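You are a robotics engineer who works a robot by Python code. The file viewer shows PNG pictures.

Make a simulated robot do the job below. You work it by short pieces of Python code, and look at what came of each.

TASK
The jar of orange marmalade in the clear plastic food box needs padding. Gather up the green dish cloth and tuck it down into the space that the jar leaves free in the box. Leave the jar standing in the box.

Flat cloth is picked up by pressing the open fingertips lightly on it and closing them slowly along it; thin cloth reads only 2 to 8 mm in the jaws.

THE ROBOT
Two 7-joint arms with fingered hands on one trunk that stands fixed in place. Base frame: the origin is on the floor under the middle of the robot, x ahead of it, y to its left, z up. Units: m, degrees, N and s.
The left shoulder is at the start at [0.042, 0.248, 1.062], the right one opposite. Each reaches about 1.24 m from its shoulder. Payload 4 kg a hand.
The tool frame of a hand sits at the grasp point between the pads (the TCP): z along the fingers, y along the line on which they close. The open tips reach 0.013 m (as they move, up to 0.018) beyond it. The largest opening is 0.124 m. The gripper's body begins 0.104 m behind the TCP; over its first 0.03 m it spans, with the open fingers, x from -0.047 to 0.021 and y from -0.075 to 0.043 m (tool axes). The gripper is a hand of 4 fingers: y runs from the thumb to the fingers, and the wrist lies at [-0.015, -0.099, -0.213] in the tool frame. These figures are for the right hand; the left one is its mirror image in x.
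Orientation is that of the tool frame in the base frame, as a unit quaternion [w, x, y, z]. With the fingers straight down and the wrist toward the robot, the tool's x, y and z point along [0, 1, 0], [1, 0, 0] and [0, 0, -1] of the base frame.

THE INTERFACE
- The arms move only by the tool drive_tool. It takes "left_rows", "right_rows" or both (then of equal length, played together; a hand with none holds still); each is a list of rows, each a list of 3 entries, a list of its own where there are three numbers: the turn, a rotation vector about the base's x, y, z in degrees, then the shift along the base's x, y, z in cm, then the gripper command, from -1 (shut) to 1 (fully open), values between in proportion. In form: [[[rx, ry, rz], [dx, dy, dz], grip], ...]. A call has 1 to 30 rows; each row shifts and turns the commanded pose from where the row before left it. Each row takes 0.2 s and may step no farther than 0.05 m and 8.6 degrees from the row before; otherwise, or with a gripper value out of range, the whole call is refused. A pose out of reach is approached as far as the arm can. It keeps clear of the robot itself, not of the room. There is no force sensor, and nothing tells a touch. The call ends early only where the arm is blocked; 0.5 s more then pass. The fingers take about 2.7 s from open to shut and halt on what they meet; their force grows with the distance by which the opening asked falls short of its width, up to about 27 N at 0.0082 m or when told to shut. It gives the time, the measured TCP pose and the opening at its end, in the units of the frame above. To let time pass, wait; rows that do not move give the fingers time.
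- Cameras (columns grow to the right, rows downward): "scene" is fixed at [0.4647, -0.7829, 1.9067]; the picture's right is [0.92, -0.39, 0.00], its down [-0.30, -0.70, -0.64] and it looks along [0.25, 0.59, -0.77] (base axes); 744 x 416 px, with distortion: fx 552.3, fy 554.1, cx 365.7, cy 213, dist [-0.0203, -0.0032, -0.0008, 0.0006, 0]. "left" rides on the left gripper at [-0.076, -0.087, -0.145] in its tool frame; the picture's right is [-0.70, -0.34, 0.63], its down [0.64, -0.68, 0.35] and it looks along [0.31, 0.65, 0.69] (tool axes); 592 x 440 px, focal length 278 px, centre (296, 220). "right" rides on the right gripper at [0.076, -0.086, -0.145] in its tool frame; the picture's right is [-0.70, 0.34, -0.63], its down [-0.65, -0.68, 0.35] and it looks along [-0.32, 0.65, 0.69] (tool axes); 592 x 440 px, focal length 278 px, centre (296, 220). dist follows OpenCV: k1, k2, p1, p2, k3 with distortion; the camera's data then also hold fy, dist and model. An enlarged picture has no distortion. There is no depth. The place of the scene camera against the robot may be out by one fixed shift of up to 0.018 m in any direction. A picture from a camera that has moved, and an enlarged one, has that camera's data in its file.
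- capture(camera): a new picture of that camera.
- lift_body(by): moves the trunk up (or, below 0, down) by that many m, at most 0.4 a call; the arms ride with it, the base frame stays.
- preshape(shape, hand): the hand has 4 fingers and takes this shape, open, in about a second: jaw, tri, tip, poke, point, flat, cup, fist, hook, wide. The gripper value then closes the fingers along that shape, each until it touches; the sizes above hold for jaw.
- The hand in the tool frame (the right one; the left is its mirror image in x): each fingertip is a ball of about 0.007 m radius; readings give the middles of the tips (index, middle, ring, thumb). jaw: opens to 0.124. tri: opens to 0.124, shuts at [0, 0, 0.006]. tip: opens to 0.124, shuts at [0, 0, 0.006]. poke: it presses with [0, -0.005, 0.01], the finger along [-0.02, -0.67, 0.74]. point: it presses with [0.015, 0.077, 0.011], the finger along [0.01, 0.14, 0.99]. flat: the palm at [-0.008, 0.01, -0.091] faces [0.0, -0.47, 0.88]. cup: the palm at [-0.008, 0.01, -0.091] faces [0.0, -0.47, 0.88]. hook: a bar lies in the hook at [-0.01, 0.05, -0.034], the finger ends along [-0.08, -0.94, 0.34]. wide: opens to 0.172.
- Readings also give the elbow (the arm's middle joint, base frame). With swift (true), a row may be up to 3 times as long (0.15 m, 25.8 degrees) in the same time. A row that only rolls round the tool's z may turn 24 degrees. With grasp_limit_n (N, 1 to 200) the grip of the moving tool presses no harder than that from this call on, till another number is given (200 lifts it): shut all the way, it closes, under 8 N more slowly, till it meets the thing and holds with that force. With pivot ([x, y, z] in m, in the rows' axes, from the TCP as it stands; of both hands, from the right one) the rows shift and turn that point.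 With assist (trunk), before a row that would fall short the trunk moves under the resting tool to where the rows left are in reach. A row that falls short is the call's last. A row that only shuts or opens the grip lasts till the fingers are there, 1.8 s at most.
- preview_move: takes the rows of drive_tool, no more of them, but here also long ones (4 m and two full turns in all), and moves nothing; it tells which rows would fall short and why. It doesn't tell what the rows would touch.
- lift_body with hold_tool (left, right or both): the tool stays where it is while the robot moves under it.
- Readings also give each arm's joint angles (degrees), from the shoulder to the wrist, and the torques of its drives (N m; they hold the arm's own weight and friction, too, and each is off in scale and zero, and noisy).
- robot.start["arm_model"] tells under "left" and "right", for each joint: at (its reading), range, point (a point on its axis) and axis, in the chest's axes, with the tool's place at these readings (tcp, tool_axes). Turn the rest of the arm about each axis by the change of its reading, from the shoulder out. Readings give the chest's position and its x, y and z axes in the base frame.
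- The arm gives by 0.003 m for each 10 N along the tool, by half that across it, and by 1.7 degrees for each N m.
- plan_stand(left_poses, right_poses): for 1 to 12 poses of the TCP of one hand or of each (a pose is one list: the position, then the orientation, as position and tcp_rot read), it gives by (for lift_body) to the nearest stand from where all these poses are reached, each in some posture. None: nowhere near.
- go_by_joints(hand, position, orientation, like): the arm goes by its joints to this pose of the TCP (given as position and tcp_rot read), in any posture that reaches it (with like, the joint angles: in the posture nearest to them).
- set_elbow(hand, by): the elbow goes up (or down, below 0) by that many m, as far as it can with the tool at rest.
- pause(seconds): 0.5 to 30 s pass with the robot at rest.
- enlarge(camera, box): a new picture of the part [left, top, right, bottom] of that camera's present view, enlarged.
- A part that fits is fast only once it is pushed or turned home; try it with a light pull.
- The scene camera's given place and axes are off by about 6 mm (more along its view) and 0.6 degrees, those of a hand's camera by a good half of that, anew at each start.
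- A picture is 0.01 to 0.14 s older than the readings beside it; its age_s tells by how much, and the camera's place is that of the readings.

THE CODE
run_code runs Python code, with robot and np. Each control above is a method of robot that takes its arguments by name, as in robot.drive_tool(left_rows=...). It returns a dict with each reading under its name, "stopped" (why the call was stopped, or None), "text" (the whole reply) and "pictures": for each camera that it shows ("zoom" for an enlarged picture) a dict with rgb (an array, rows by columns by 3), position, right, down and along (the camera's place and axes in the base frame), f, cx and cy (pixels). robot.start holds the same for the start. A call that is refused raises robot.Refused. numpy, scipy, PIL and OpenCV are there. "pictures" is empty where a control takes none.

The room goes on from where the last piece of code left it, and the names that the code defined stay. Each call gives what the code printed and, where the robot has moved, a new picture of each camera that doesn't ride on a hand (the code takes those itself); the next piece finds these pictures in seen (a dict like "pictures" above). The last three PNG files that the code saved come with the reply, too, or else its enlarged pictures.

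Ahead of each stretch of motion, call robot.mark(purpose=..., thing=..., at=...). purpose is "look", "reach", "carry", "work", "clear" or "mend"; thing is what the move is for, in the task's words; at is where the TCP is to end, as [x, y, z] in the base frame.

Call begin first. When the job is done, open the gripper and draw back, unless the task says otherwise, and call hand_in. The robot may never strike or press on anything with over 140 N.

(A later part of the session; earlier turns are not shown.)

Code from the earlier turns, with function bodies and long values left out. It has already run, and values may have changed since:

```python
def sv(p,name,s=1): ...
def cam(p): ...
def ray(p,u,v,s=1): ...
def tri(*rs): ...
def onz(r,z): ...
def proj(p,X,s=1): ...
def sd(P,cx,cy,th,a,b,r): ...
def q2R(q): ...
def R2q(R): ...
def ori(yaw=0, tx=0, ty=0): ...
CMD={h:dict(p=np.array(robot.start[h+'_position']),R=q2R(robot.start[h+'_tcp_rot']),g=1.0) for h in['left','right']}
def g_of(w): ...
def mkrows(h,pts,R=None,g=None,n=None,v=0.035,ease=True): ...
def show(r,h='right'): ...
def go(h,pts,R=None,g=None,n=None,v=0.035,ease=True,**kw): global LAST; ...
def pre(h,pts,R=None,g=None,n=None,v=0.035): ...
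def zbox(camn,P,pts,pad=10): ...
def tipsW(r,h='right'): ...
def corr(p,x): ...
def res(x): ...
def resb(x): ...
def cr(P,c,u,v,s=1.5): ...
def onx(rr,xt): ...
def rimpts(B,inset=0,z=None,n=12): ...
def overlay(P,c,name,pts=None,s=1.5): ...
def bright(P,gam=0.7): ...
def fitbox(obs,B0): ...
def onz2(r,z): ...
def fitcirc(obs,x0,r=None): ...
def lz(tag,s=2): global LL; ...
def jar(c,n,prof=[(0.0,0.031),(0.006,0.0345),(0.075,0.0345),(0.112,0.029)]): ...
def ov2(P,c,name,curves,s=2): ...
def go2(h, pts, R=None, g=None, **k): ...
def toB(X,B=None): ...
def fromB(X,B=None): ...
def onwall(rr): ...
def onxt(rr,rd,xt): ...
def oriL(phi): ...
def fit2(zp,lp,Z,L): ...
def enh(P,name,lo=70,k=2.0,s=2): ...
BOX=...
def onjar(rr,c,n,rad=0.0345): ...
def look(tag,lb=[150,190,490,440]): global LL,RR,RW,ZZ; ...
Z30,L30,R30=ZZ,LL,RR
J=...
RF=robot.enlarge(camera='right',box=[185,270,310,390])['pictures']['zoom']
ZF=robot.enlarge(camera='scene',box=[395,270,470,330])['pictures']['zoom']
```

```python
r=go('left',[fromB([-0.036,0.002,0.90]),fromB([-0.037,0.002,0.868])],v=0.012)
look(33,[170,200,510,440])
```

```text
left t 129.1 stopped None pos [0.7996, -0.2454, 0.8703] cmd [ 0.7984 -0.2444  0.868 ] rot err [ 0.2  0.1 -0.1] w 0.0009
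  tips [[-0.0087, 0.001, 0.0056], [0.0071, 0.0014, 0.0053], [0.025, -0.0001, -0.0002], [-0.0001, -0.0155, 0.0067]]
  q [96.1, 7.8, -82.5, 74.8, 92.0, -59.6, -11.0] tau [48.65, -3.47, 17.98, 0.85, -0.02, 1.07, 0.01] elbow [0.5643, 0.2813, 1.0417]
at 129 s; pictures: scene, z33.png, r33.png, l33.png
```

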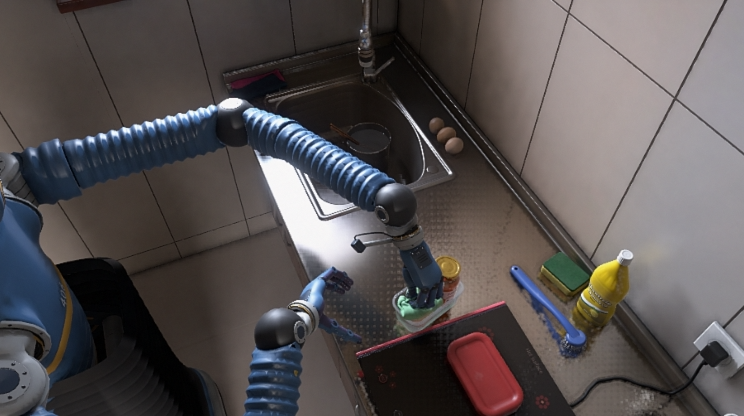

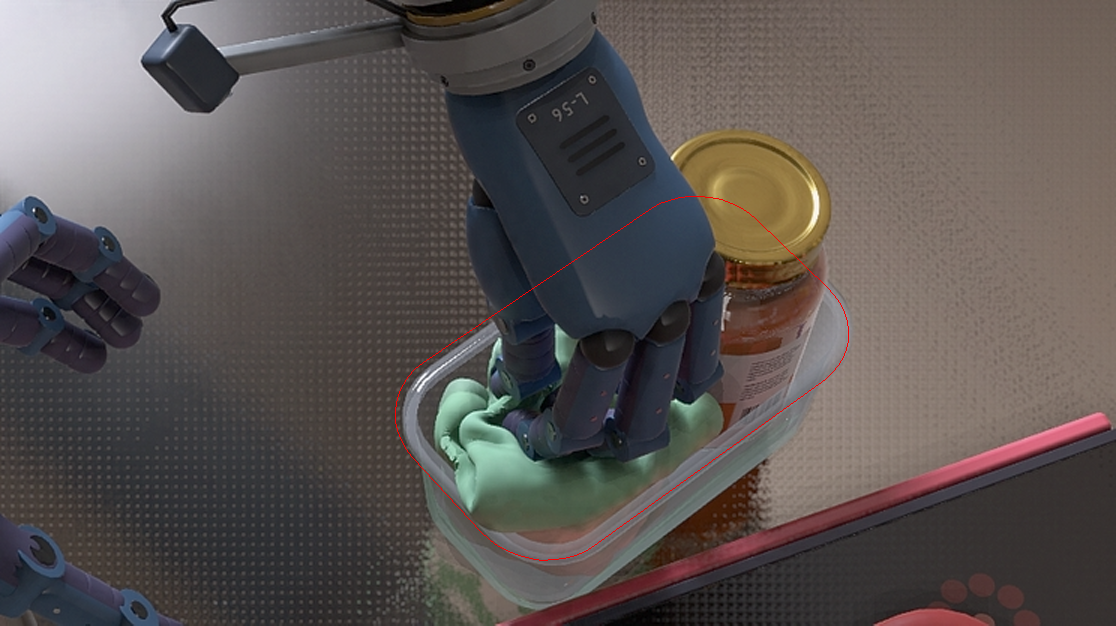

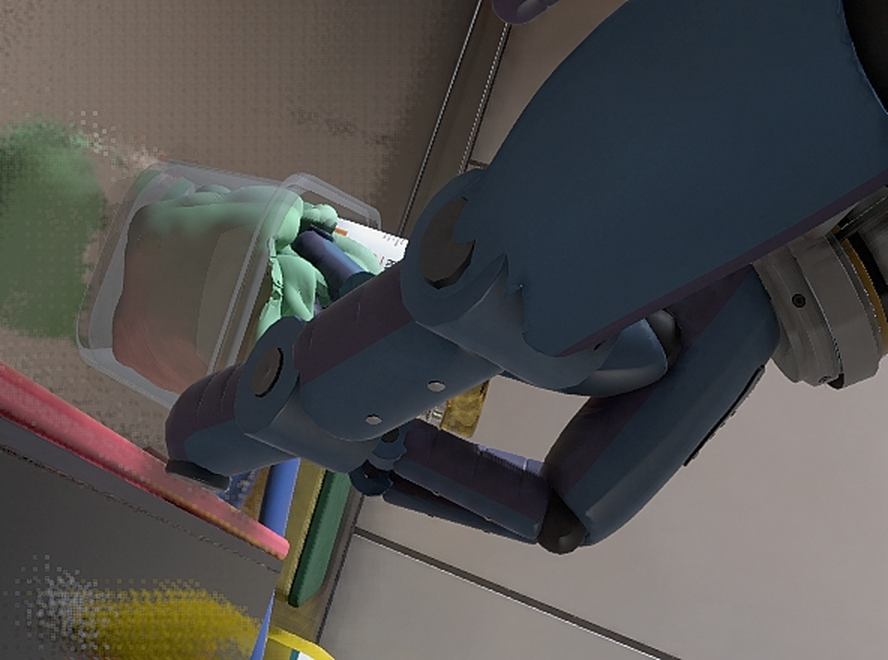

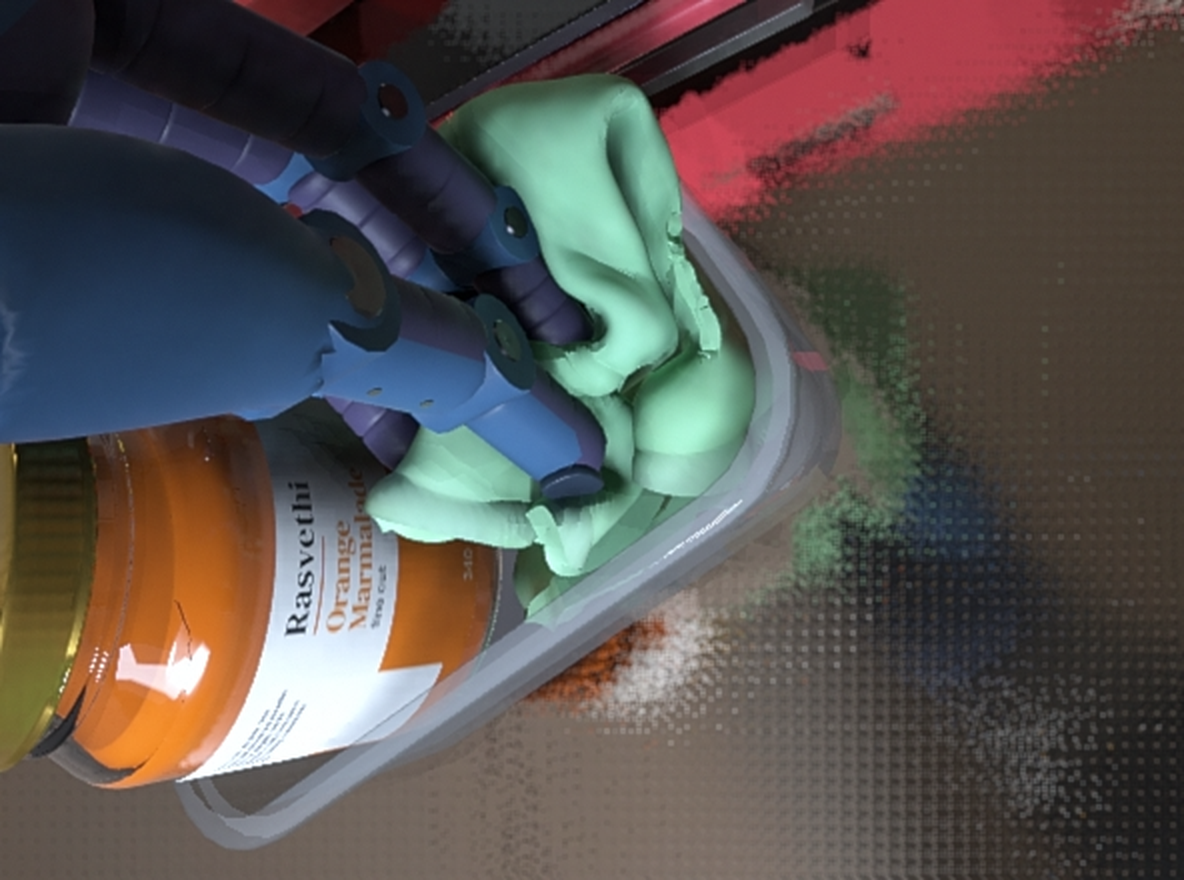

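```python
robot.mark(purpose='clear',thing='green dish cloth',at=fromB([-0.037,0.002,0.915]).round(3).tolist())
CMD['left']['g']=g_of(0.034)
r=robot.drive_tool(left_rows=[[[0,0,0],[0,0,0],g_of(0.034)]]);show(r,'left')
look('34a',[170,200,510,440])
```

```text
left t 130.4 stopped None pos [0.7995, -0.2451, 0.8706] cmd [ 0.7984 -0.2444  0.868 ] rot err [ 0.1  0.1 -0.1] w 0.0352
  tips [[-0.0063, 0.0255, 0.0034], [0.0089, 0.0262, 0.004], [0.0247, 0.0241, 0.0007], [0.0002, -0.0204, 0.0084]]
  q [96.1, 7.8, -82.5, 74.9, 92.0, -59.6, -10.9] tau [48.75, -1.73, 15.83, 2.91, -0.16, 1.14, -0.06] elbow [0.5624, 0.2853, 1.039]
at 131 s; pictures: scene, z34a.png, r34a.png, l34a.png
```

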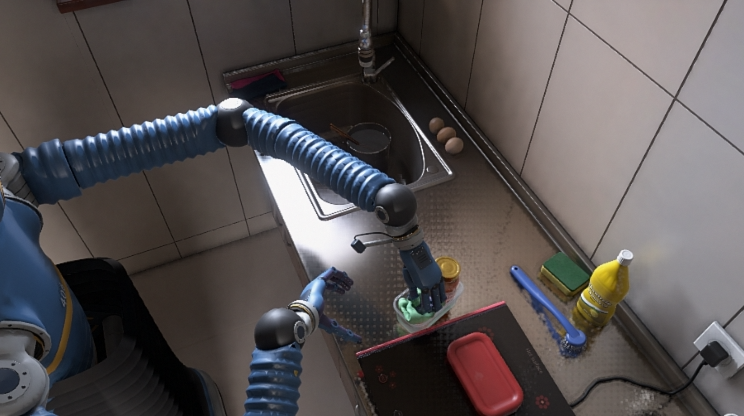

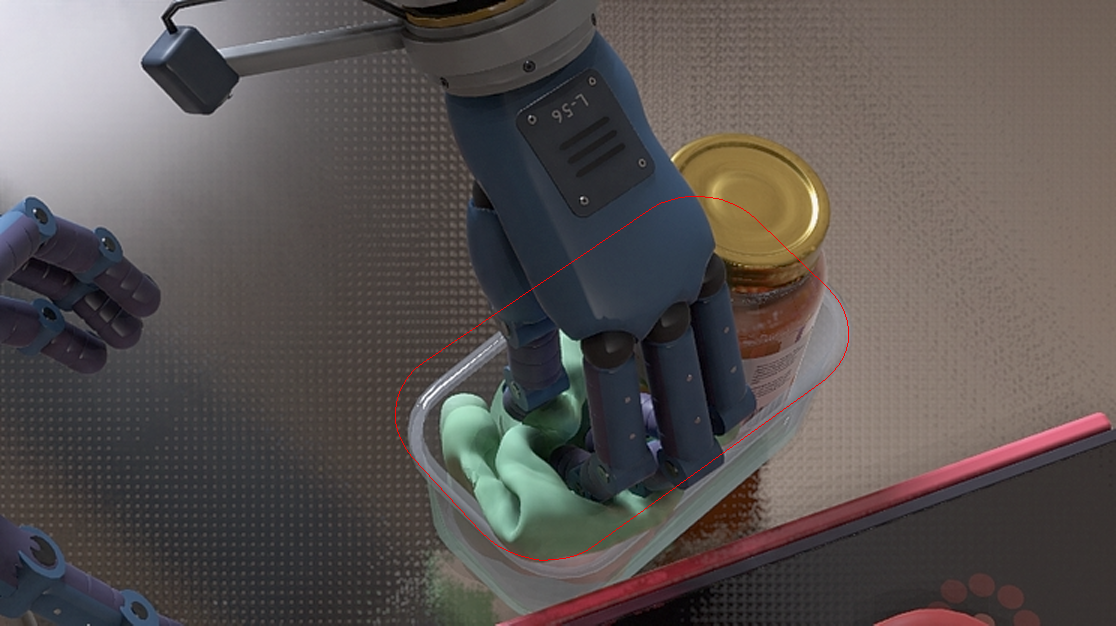

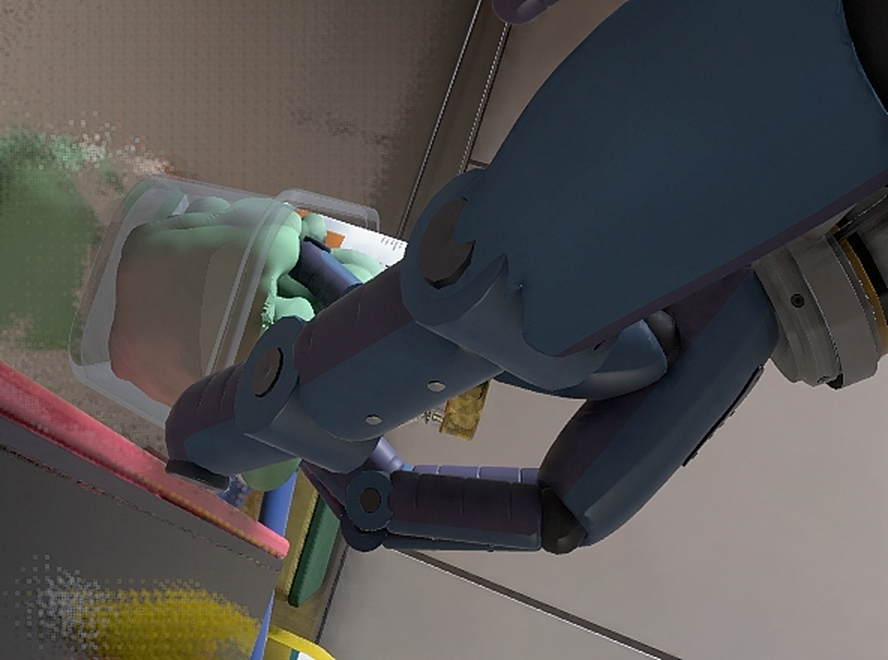

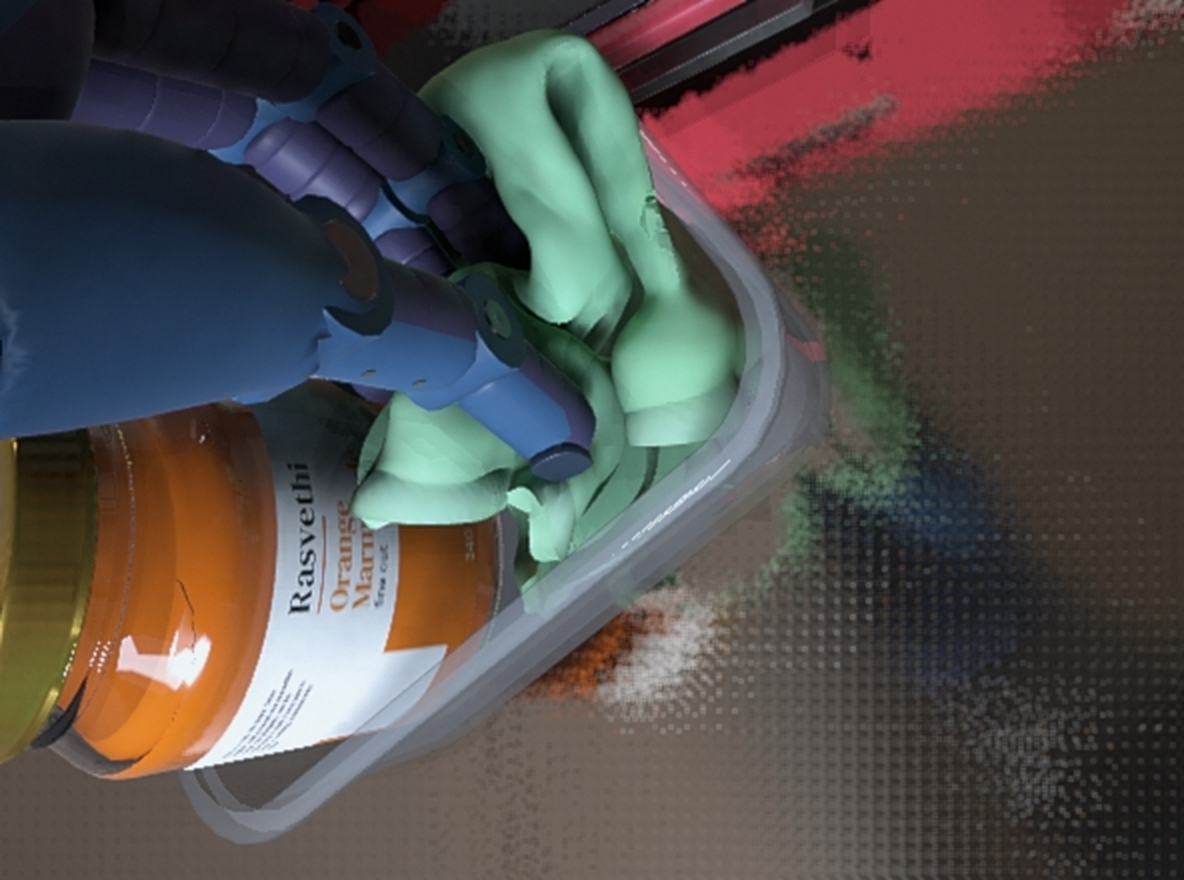

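```python
r=go('left',[fromB([-0.039,0.004,0.922])],v=0.015)
look(34,[170,200,510,440])
```

```text
left t 133.0 stopped None pos [0.7964, -0.2424, 0.9227] cmd [ 0.7959 -0.243   0.922 ] rot err [ 0.2  0.1 -0.1] w 0.0156
  tips [[-0.0074, 0.0186, 0.0052], [0.0089, 0.0169, 0.0058], [0.0247, 0.0132, 0.0005], [0.0008, -0.012, 0.0068]]
  q [99.7, 7.8, -81.4, 74.7, 94.7, -62.1, -10.4] tau [49.61, -1.76, 19.31, 2.02, 0.06, 1.06, -0.09] elbow [0.5639, 0.2831, 1.0717]
at 133 s; pictures: scene, z34.png, r34.png, l34.png
```

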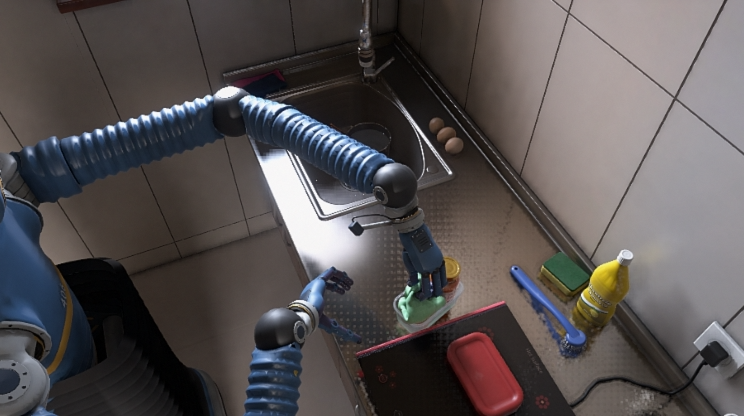

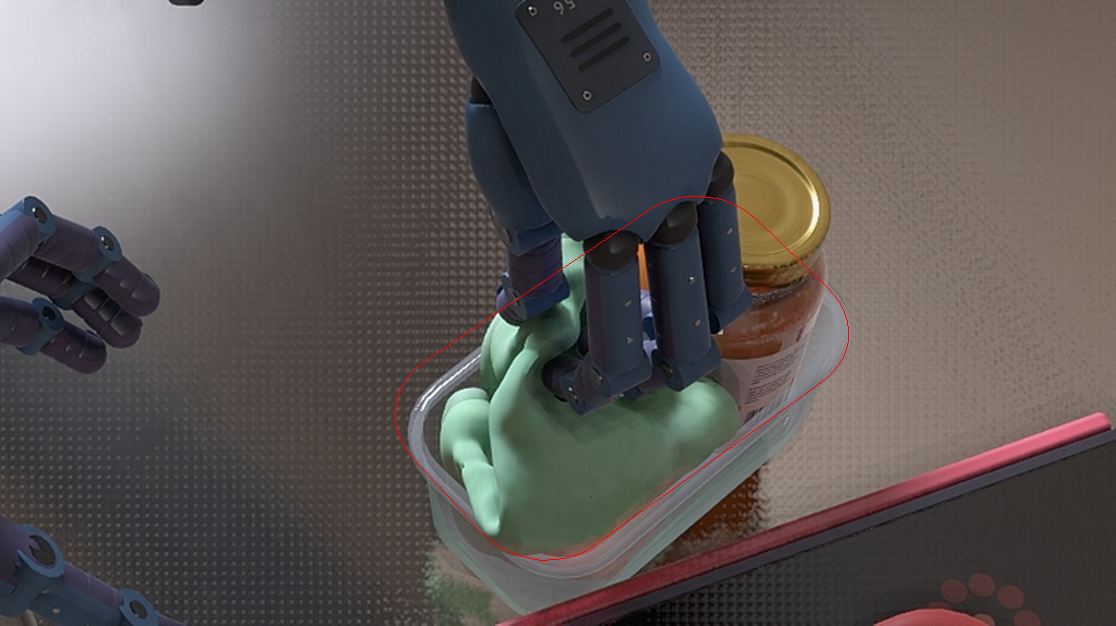

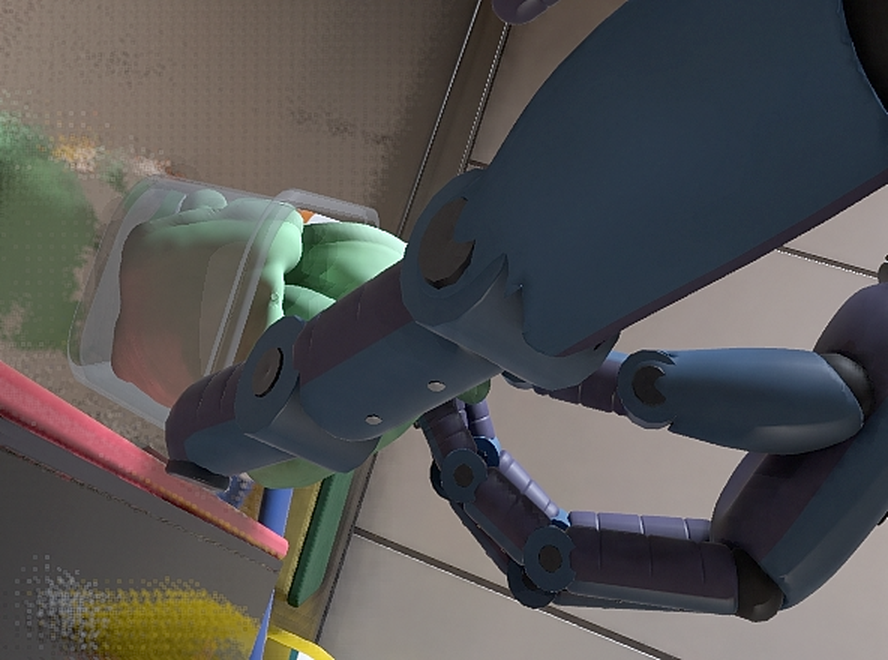

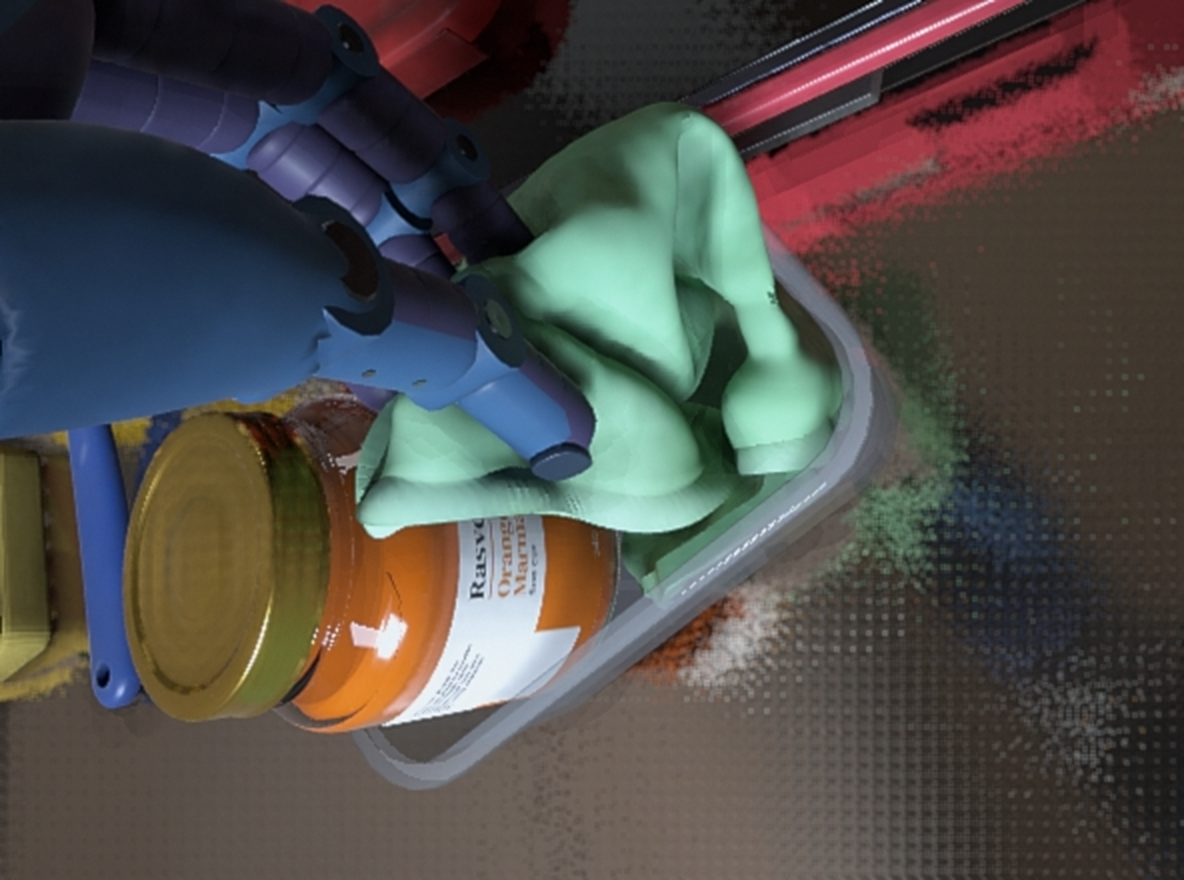

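```python
r=go('left',[fromB([-0.037,0.002,0.892])],v=0.012)
CMD['left']['g']=g_of(0.062)
r=robot.drive_tool(left_rows=[[[0,0,0],[0,0,0],g_of(0.062)]]);show(r,'left')
r=robot.pause(seconds=1.0);show(r,'left')
look(35,[170,200,510,440])
```

```text
left t 134.1 stopped None pos [0.7996, -0.244, 0.8947] cmd [ 0.7984 -0.2444  0.892 ] rot err [ 0.3  0.2 -0.1] w 0.0156
  tips [[-0.0074, 0.0186, 0.0052], [0.0089, 0.0169, 0.0058], [0.0247, 0.0132, 0.0005], [0.0008, -0.012, 0.0068]]
  q [97.8, 7.6, -81.9, 74.6, 93.2, -60.9, -10.8] tau [50.47, -0.86, 19.41, 2.04, -0.14, 1.19, -0.28] elbow [0.5615, 0.2826, 1.053]
left t 135.1 stopped None pos [0.7994, -0.244, 0.8949] cmd [ 0.7984 -0.2444  0.892 ] rot err [ 0.2  0.1 -0.1] w 0.0624
  tips [[-0.0076, 0.0386, 0.0048], [0.0099, 0.0386, 0.0053], [0.0255, 0.0387, -0.0003], [0.0001, -0.0389, 0.0065]]
  q [97.8, 7.6, -81.9, 74.6, 93.2, -60.9, -10.8] tau [48.74, -1.63, 18.0, 0.94, -0.13, 1.18, -0.18] elbow [0.5615, 0.2826, 1.053]
left t 136.1 stopped None pos [0.7994, -0.244, 0.8949] cmd [ 0.7984 -0.2444  0.892 ] rot err [ 0.2  0.1 -0.1] w 0.0628
  tips [[-0.0076, 0.0386, 0.0048], [0.0099, 0.0386, 0.0053], [0.0255, 0.0387, -0.0003], [0.0001, -0.0389, 0.0065]]
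  q [97.8, 7.6, -81.9, 74.6, 93.2, -60.9, -10.7] tau [48.98, -2.52, 17.36, 1.63, -0.23, 1.16, -0.24] elbow [0.5615, 0.2826, 1.053]
at 136 s; pictures: scene, z35.png, r35.png, l35.png
```

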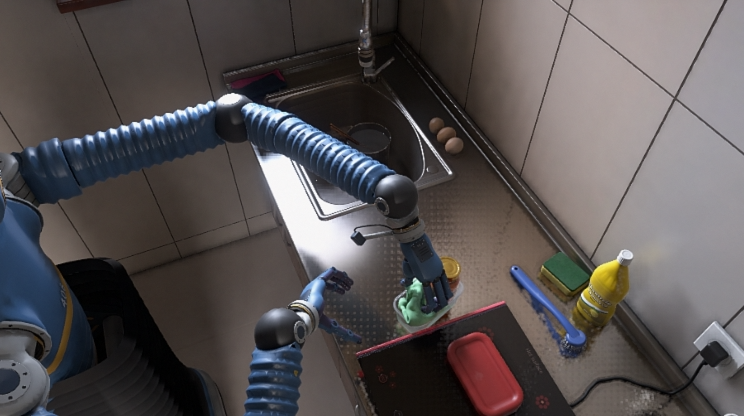

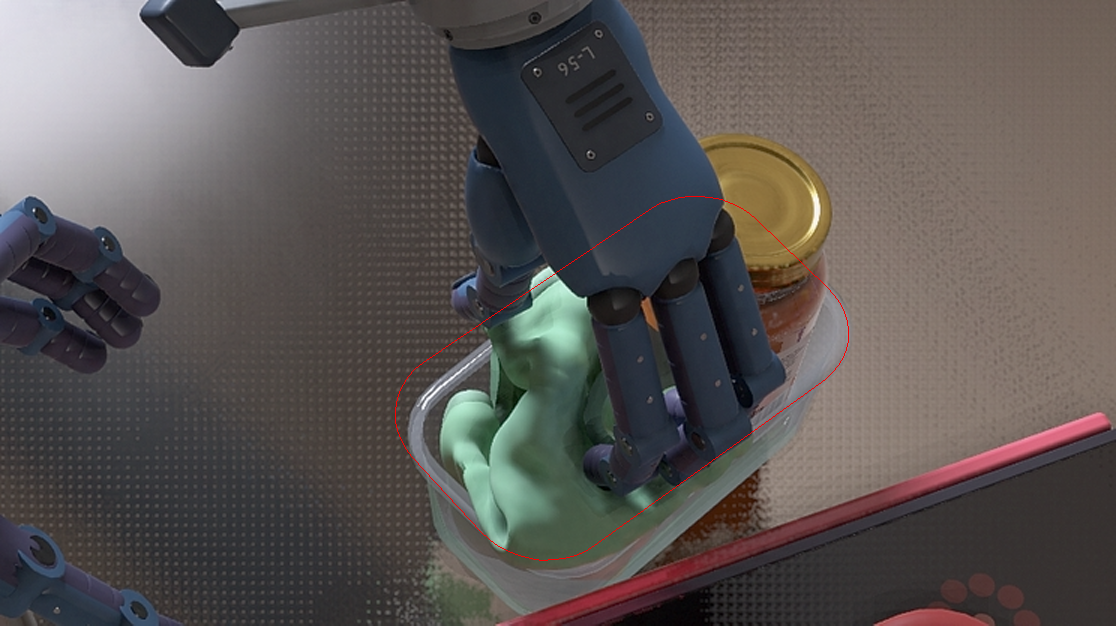

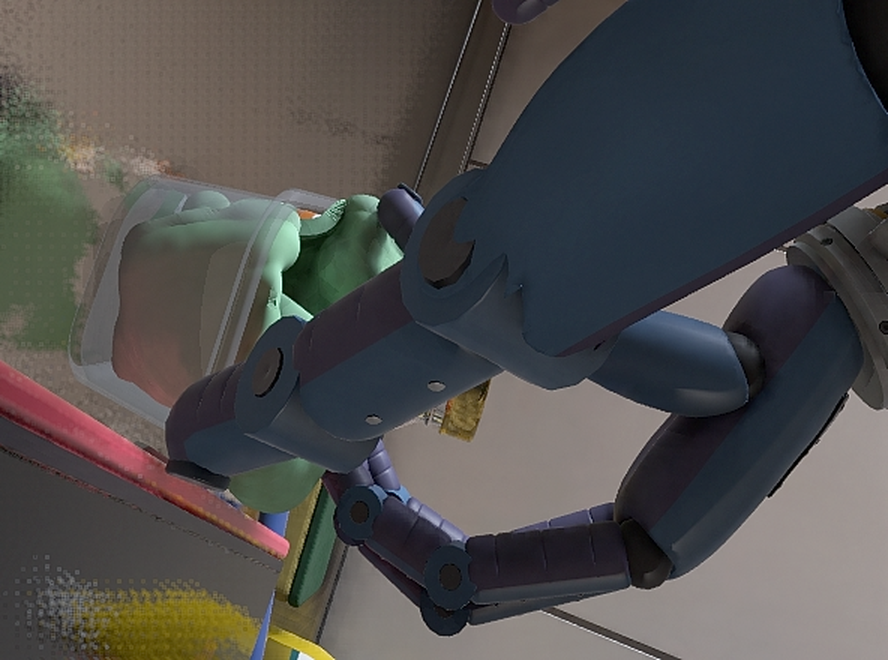

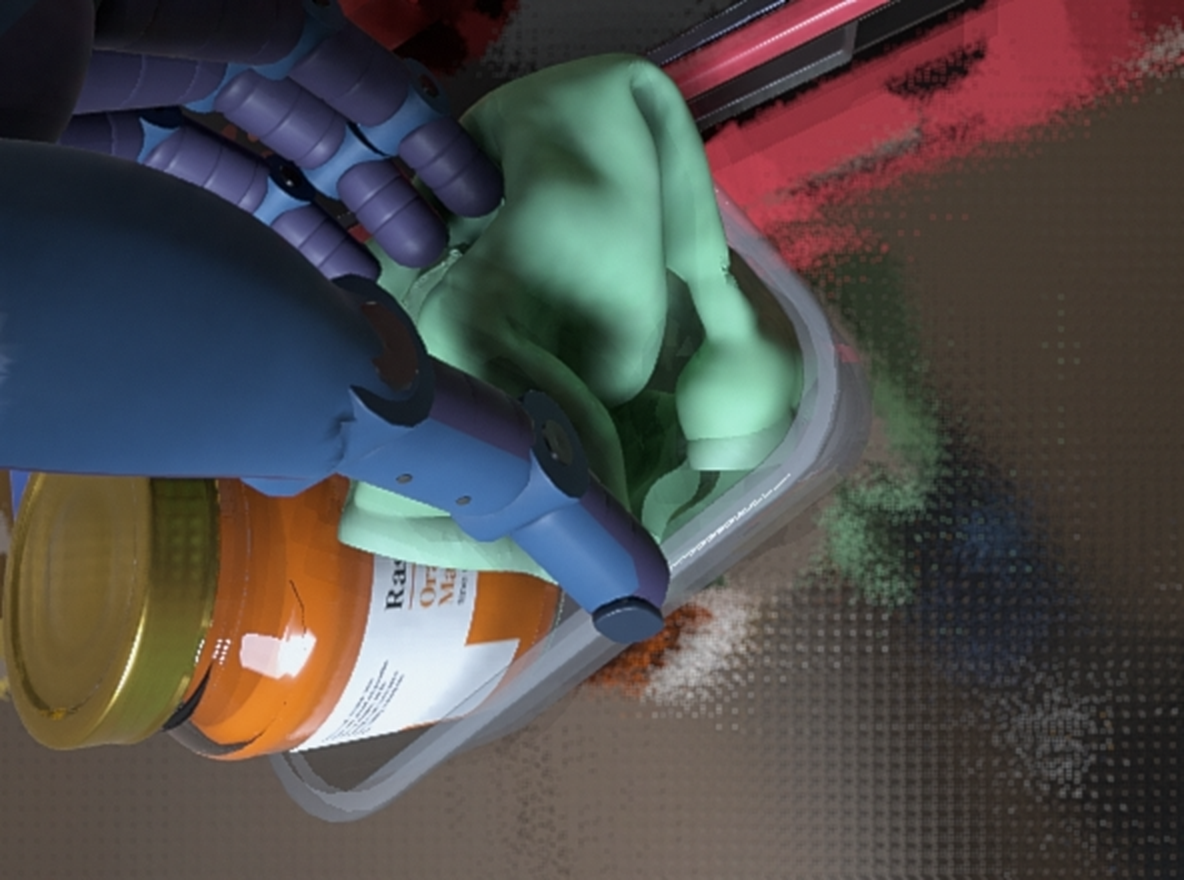

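```python
rows,new=mkrows('left',[fromB([-0.04,0.008,0.955])],n=7)
for i,w in enumerate(rows): w[2]=g_of(0.062) if i<5 else -1
new['g']=-1
r=robot.drive_tool(left_rows=rows);CMD['left']=new
r=robot.pause(seconds=1.5);show(r,'left')
look(36,[170,200,510,440])
```

```text
left t 140.0 stopped None pos [0.7941, -0.2395, 0.9571] cmd [ 0.794  -0.2393  0.955 ] rot err [ 0.3  0.2 -0.1] w 0.0
  tips [[-0.0044, 0.0048, 0.0051], [0.0096, 0.0062, 0.0055], [0.0252, 0.0036, -0.0005], [0.0029, -0.0007, 0.0051]]
  q [101.5, 7.9, -80.3, 74.7, 95.9, -63.8, -10.0] tau [48.71, -0.55, 17.09, 0.45, -0.32, 1.03, -0.23] elbow [0.5605, 0.2859, 1.0912]
at 144 s; pictures: scene, z36.png, r36.png, l36.png
```

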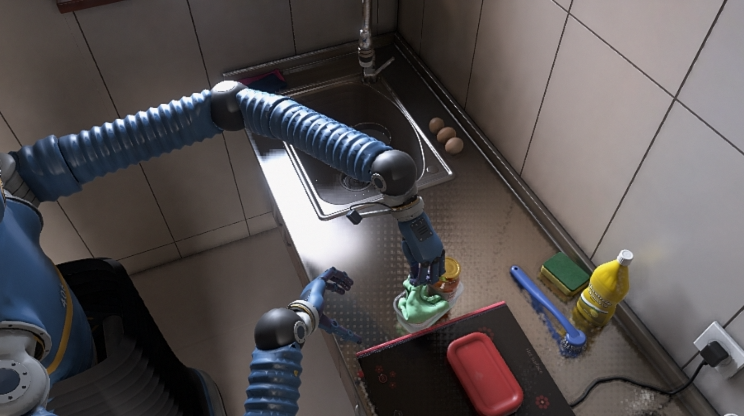

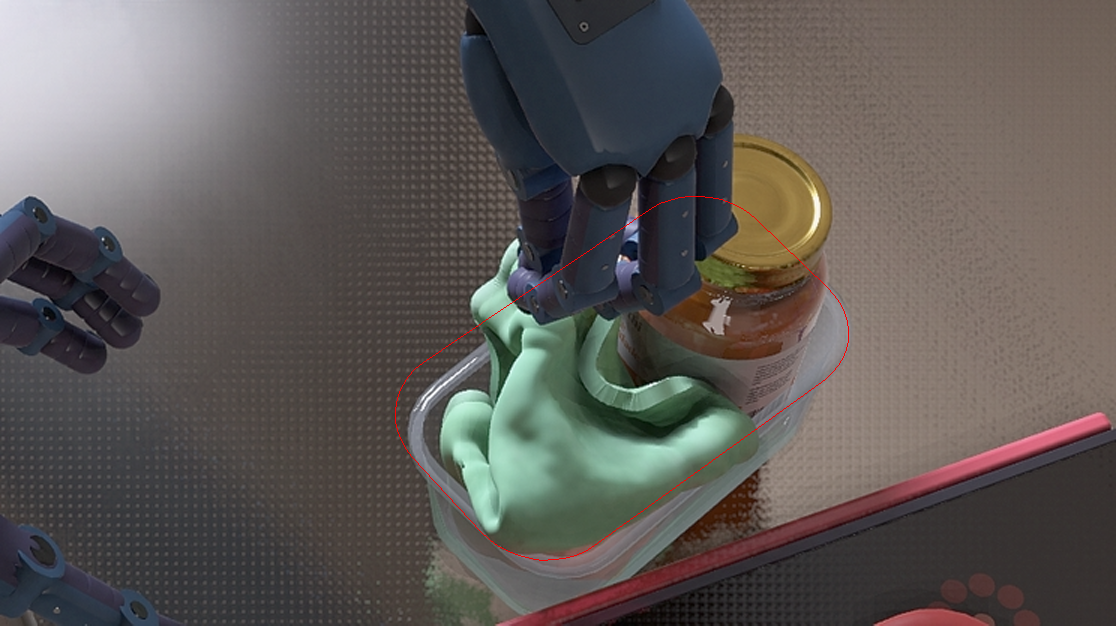

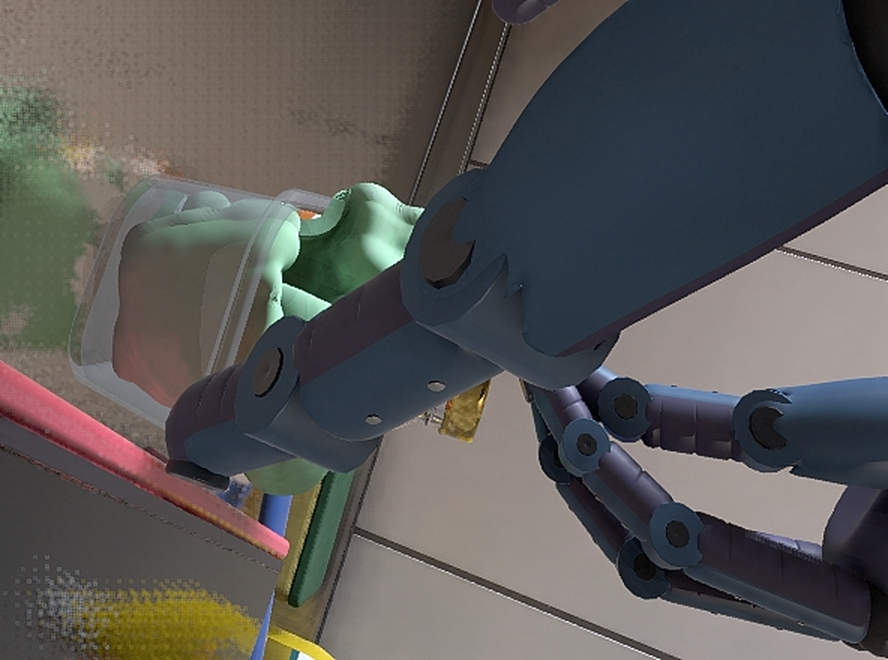

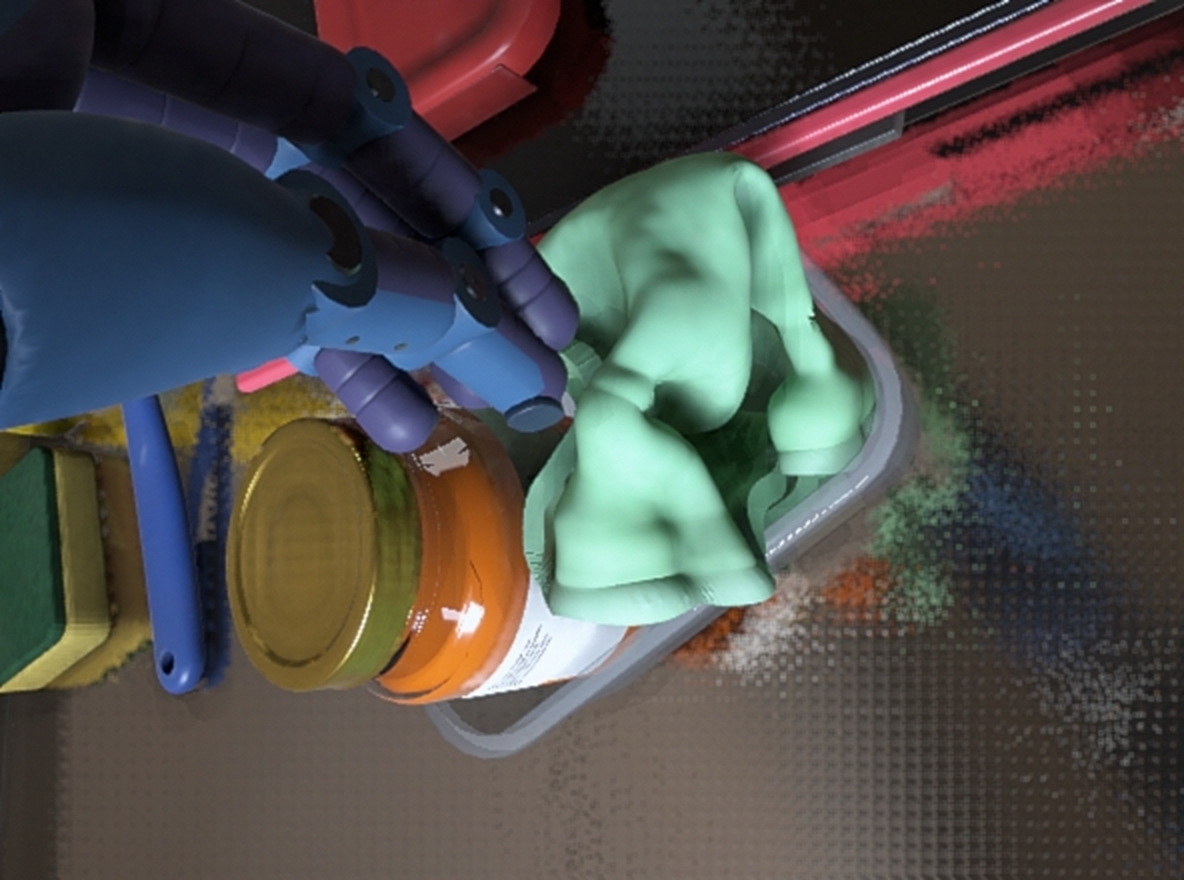

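```python
Z36,L36,R36=ZZ,LL,RR
obs=[(Z36,'s',[(408,430),(420,390),(460,358),(425,475),(480,540),(520,571),(560,576),(600,563),(700,490),(820,385),(845,345),(838,300)]),(L36,'l',[(x*.75,y*.75) for x,y in [(428,710),(460,745),(500,757),(540,742),(640,672),(800,555),(885,485),(903,420),(890,360),(840,295)]])]
BOX=fitbox(obs,BOX)
for P,c,pts in obs: print(sd(np.array([onz2(cr(P,c,*p),BOX[6]) for p in pts]),*BOX[:6]).round(4))
for n,o in {'hem bend':[(Z36,'s',473,305,1.5),(L36,'l',770,585,2),(R36,'r',362,185,1.5)],'peak':[(Z36,'s',545,335,1.5),(L36,'l',620,385,2)],'ridge end':[(Z36,'s',520,240,1.5),(L36,'l',560,600,2)],'elbow':[(Z36,'s',493,525,1.5),(L36,'l',745,165,2)],'B end':[(Z36,'s',465,400,1.5),(L36,'l',820,455,2),(R36,'r',293,210,1.5)]}.items():
    X,e=tri(*[cr(*a) for a in o]);print(n,X,toB(X).round(3),e)
for z in [0.86,0.875,0.89]: print(toB(onz(cr(Z36,'s',745,425),z)).round(3),toB(onz(cr(Z36,'s',640,400),z)).round(3))
J=fitcirc([(Z36,'s',[(750,135),(832,208),(762,268),(808,155),(813,250),(710,258)]),(L36,'l',[(x*.75,y*.75) for x,y in [(227,560),(245,465),(300,421),(300,690),(250,650),(378,560),(360,645),(360,465)]])],[.88,-.22,.923,0,0,.029]);print(toB(J[:3]))
```

```text
box [ 0.8348 -0.2404  0.3188] 18.3 0.0027
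[-0.0017 -0.0005 -0.0007 -0.0006  0.0027  0.0027  0.0012 -0.0001  0.0023
  0.0012 -0.0005 -0.0002]
[ 0.0012  0.0007  0.0005  0.0008  0.0018  0.0023  0.0018 -0.0003 -0.0013
 -0.0015]
hem bend [ 0.7922 -0.1994  0.8716] [-0.028  0.052  0.872] [0.0007, 0.0006, 0.0003]
peak [ 0.797  -0.2409  0.9083] [-0.036  0.011  0.908] [0.0011, 0.0011]
ridge end [ 0.8103 -0.2038  0.9172] [-0.012  0.042  0.917] [0.0061, 0.0061]
elbow [ 0.758  -0.2875  0.8844] [-0.088 -0.021  0.884] [0.0008, 0.0008]
B end [ 0.7766 -0.2233  0.8556] [-0.05   0.034  0.856] [0.0023, 0.0017, 0.0031]
[ 0.016 -0.042  0.86 ] [-0.005 -0.01   0.86 ]
[ 0.008 -0.047  0.875] [-0.012 -0.016  0.875]
[-0.    -0.052  0.89 ] [-0.02  -0.021  0.89 ]
[ 0.8817 -0.228   0.9257  0.0865  0.0441  0.0294] 0.002
[ 0.04848965 -0.00292476  0.925663  ]
at 144 s; pictures: none, as the robot has not moved
```

```python
robot.mark(purpose='work',thing='green dish cloth',at=fromB([-0.037,0.008,0.843]).round(3).tolist())
r=go('left',[fromB([-0.035,0.024,0.922]),fromB([-0.035,0.012,0.885]),fromB([-0.037,0.008,0.843])],v=0.012)
look(37,[170,200,510,440])
```

```text
left t 147.1 stopped None pos [0.7975, -0.2442, 0.8478] cmd [ 0.7971 -0.2444  0.843 ] rot err [ 0.1  0.1 -0.1] w 0.0
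  tips [[-0.0081, -0.0003, 0.0033], [0.0086, 0.0057, 0.0059], [0.0255, 0.0001, 0.0002], [0.0003, 0.0027, 0.0049]]
  q [94.9, 7.9, -83.7, 75.0, 91.4, -58.0, -11.2] tau [45.53, -2.93, 14.07, 3.11, -0.27, 0.67, -0.04] elbow [0.5634, 0.282, 1.031]
at 147 s; pictures: scene, z37.png, r37.png, l37.png
```

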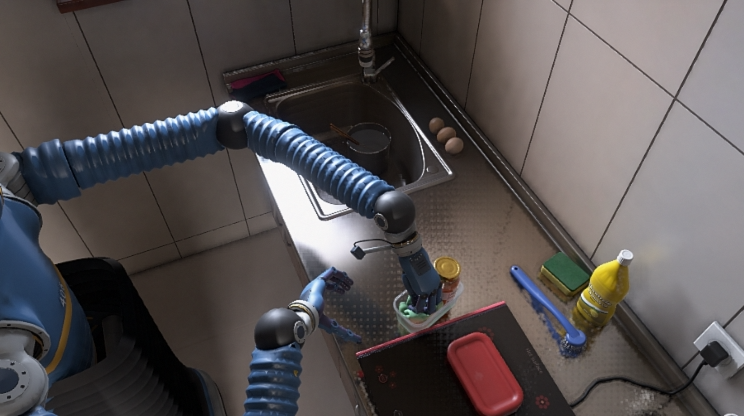

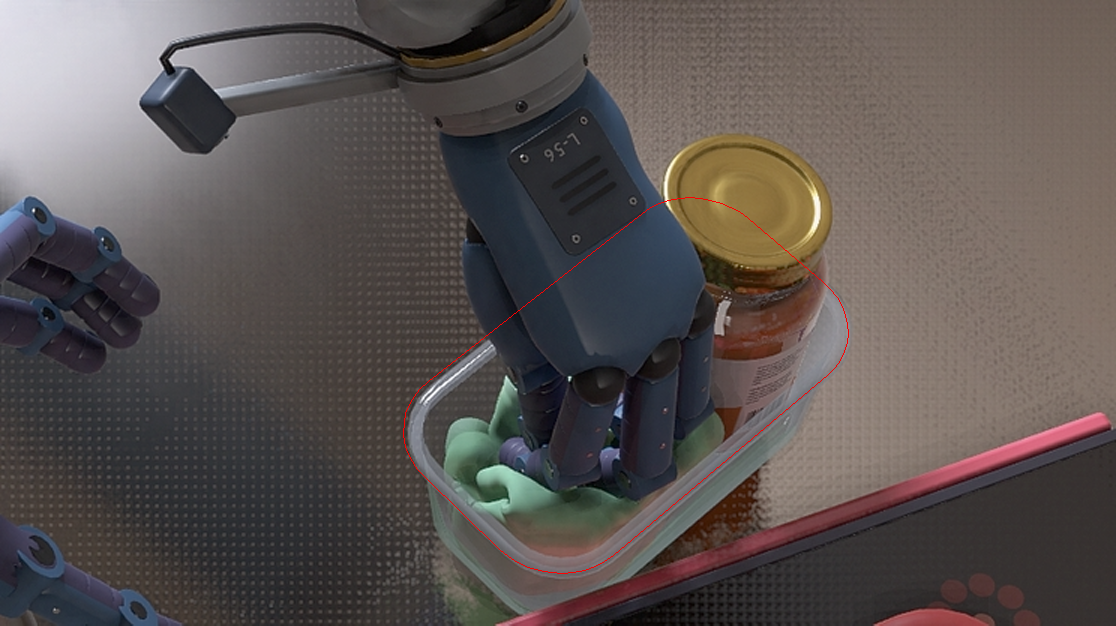

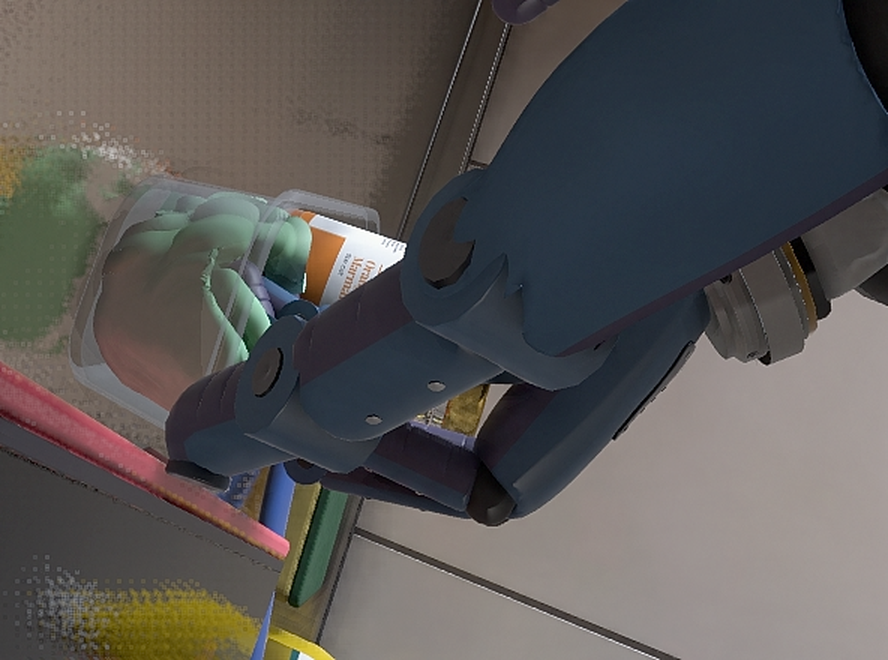

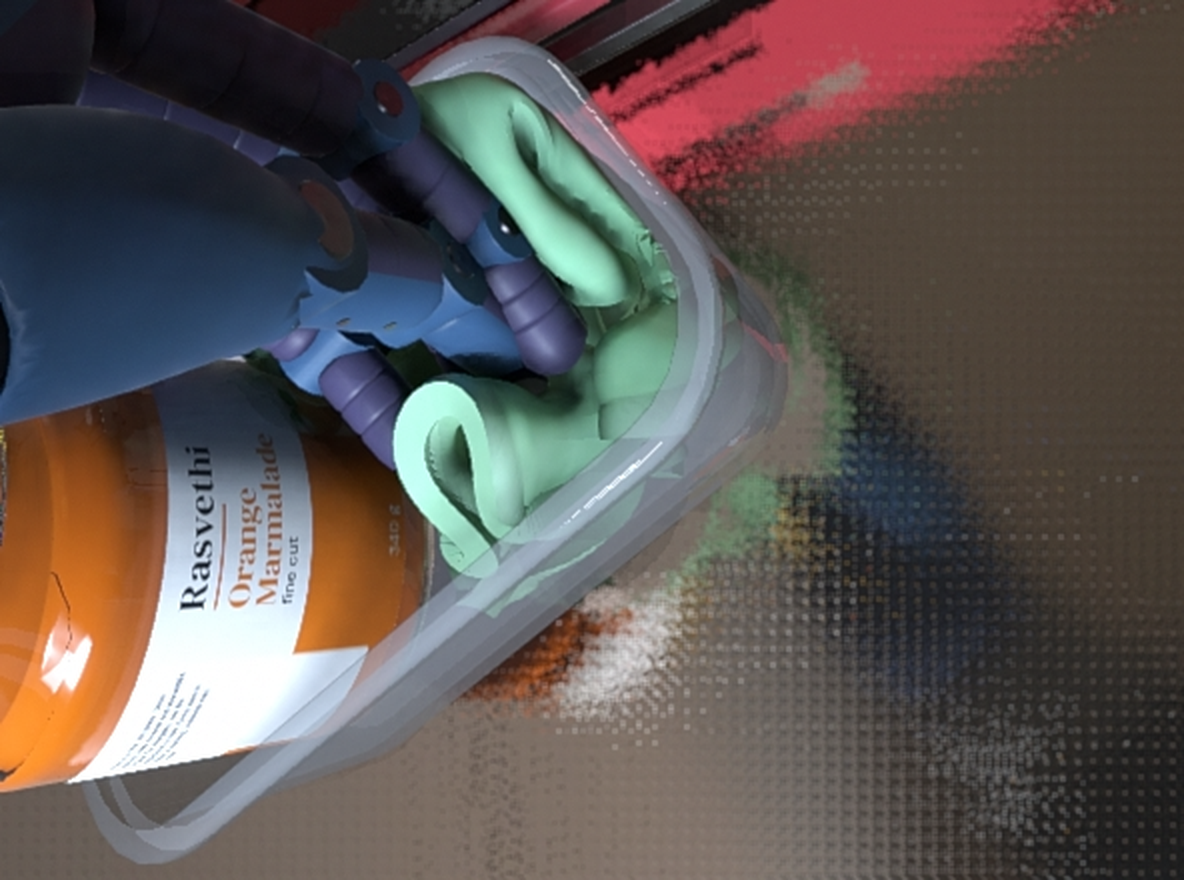

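```python
r=go('left',[fromB([-0.037,0.008,0.837])],n=3)
robot.mark(purpose='mend',thing='clear plastic food box',at=[0.791,-0.224,0.84])
r=go('left',[[0.791,-0.224,0.838]],R=ori(-90+6),n=8)
look(38,[170,200,510,440])
```

```text
left t 148.0 stopped None pos [0.797, -0.2448, 0.8437] cmd [ 0.7971 -0.2444  0.837 ] rot err [ 0.   0.  -0.2] w 0.0
  tips [[-0.0081, -0.0003, 0.0033], [0.0086, 0.0057, 0.0059], [0.0255, 0.0001, 0.0002], [0.0003, 0.0027, 0.0049]]
  q [94.6, 7.9, -83.7, 75.1, 91.0, -57.7, -11.1] tau [40.69, -1.96, 11.73, 2.37, -0.24, 0.02, -0.08] elbow [0.5595, 0.2845, 1.029]
left t 149.8 stopped None pos [0.7913, -0.2255, 0.8437] cmd [ 0.791 -0.224  0.838] rot err [-0.3  0.1  0.4] w 0.0
  tips [[-0.0081, -0.0003, 0.0033], [0.0086, 0.0057, 0.0059], [0.0255, 0.0001, 0.0002], [0.0003, 0.0027, 0.0049]]
  q [93.0, 9.6, -81.3, 75.7, 95.3, -60.5, -21.2] tau [42.45, -1.88, 11.81, 3.85, -0.26, -0.31, -0.18] elbow [0.5589, 0.2994, 1.0186]
at 150 s; pictures: scene, z38.png, r38.png, l38.png
```

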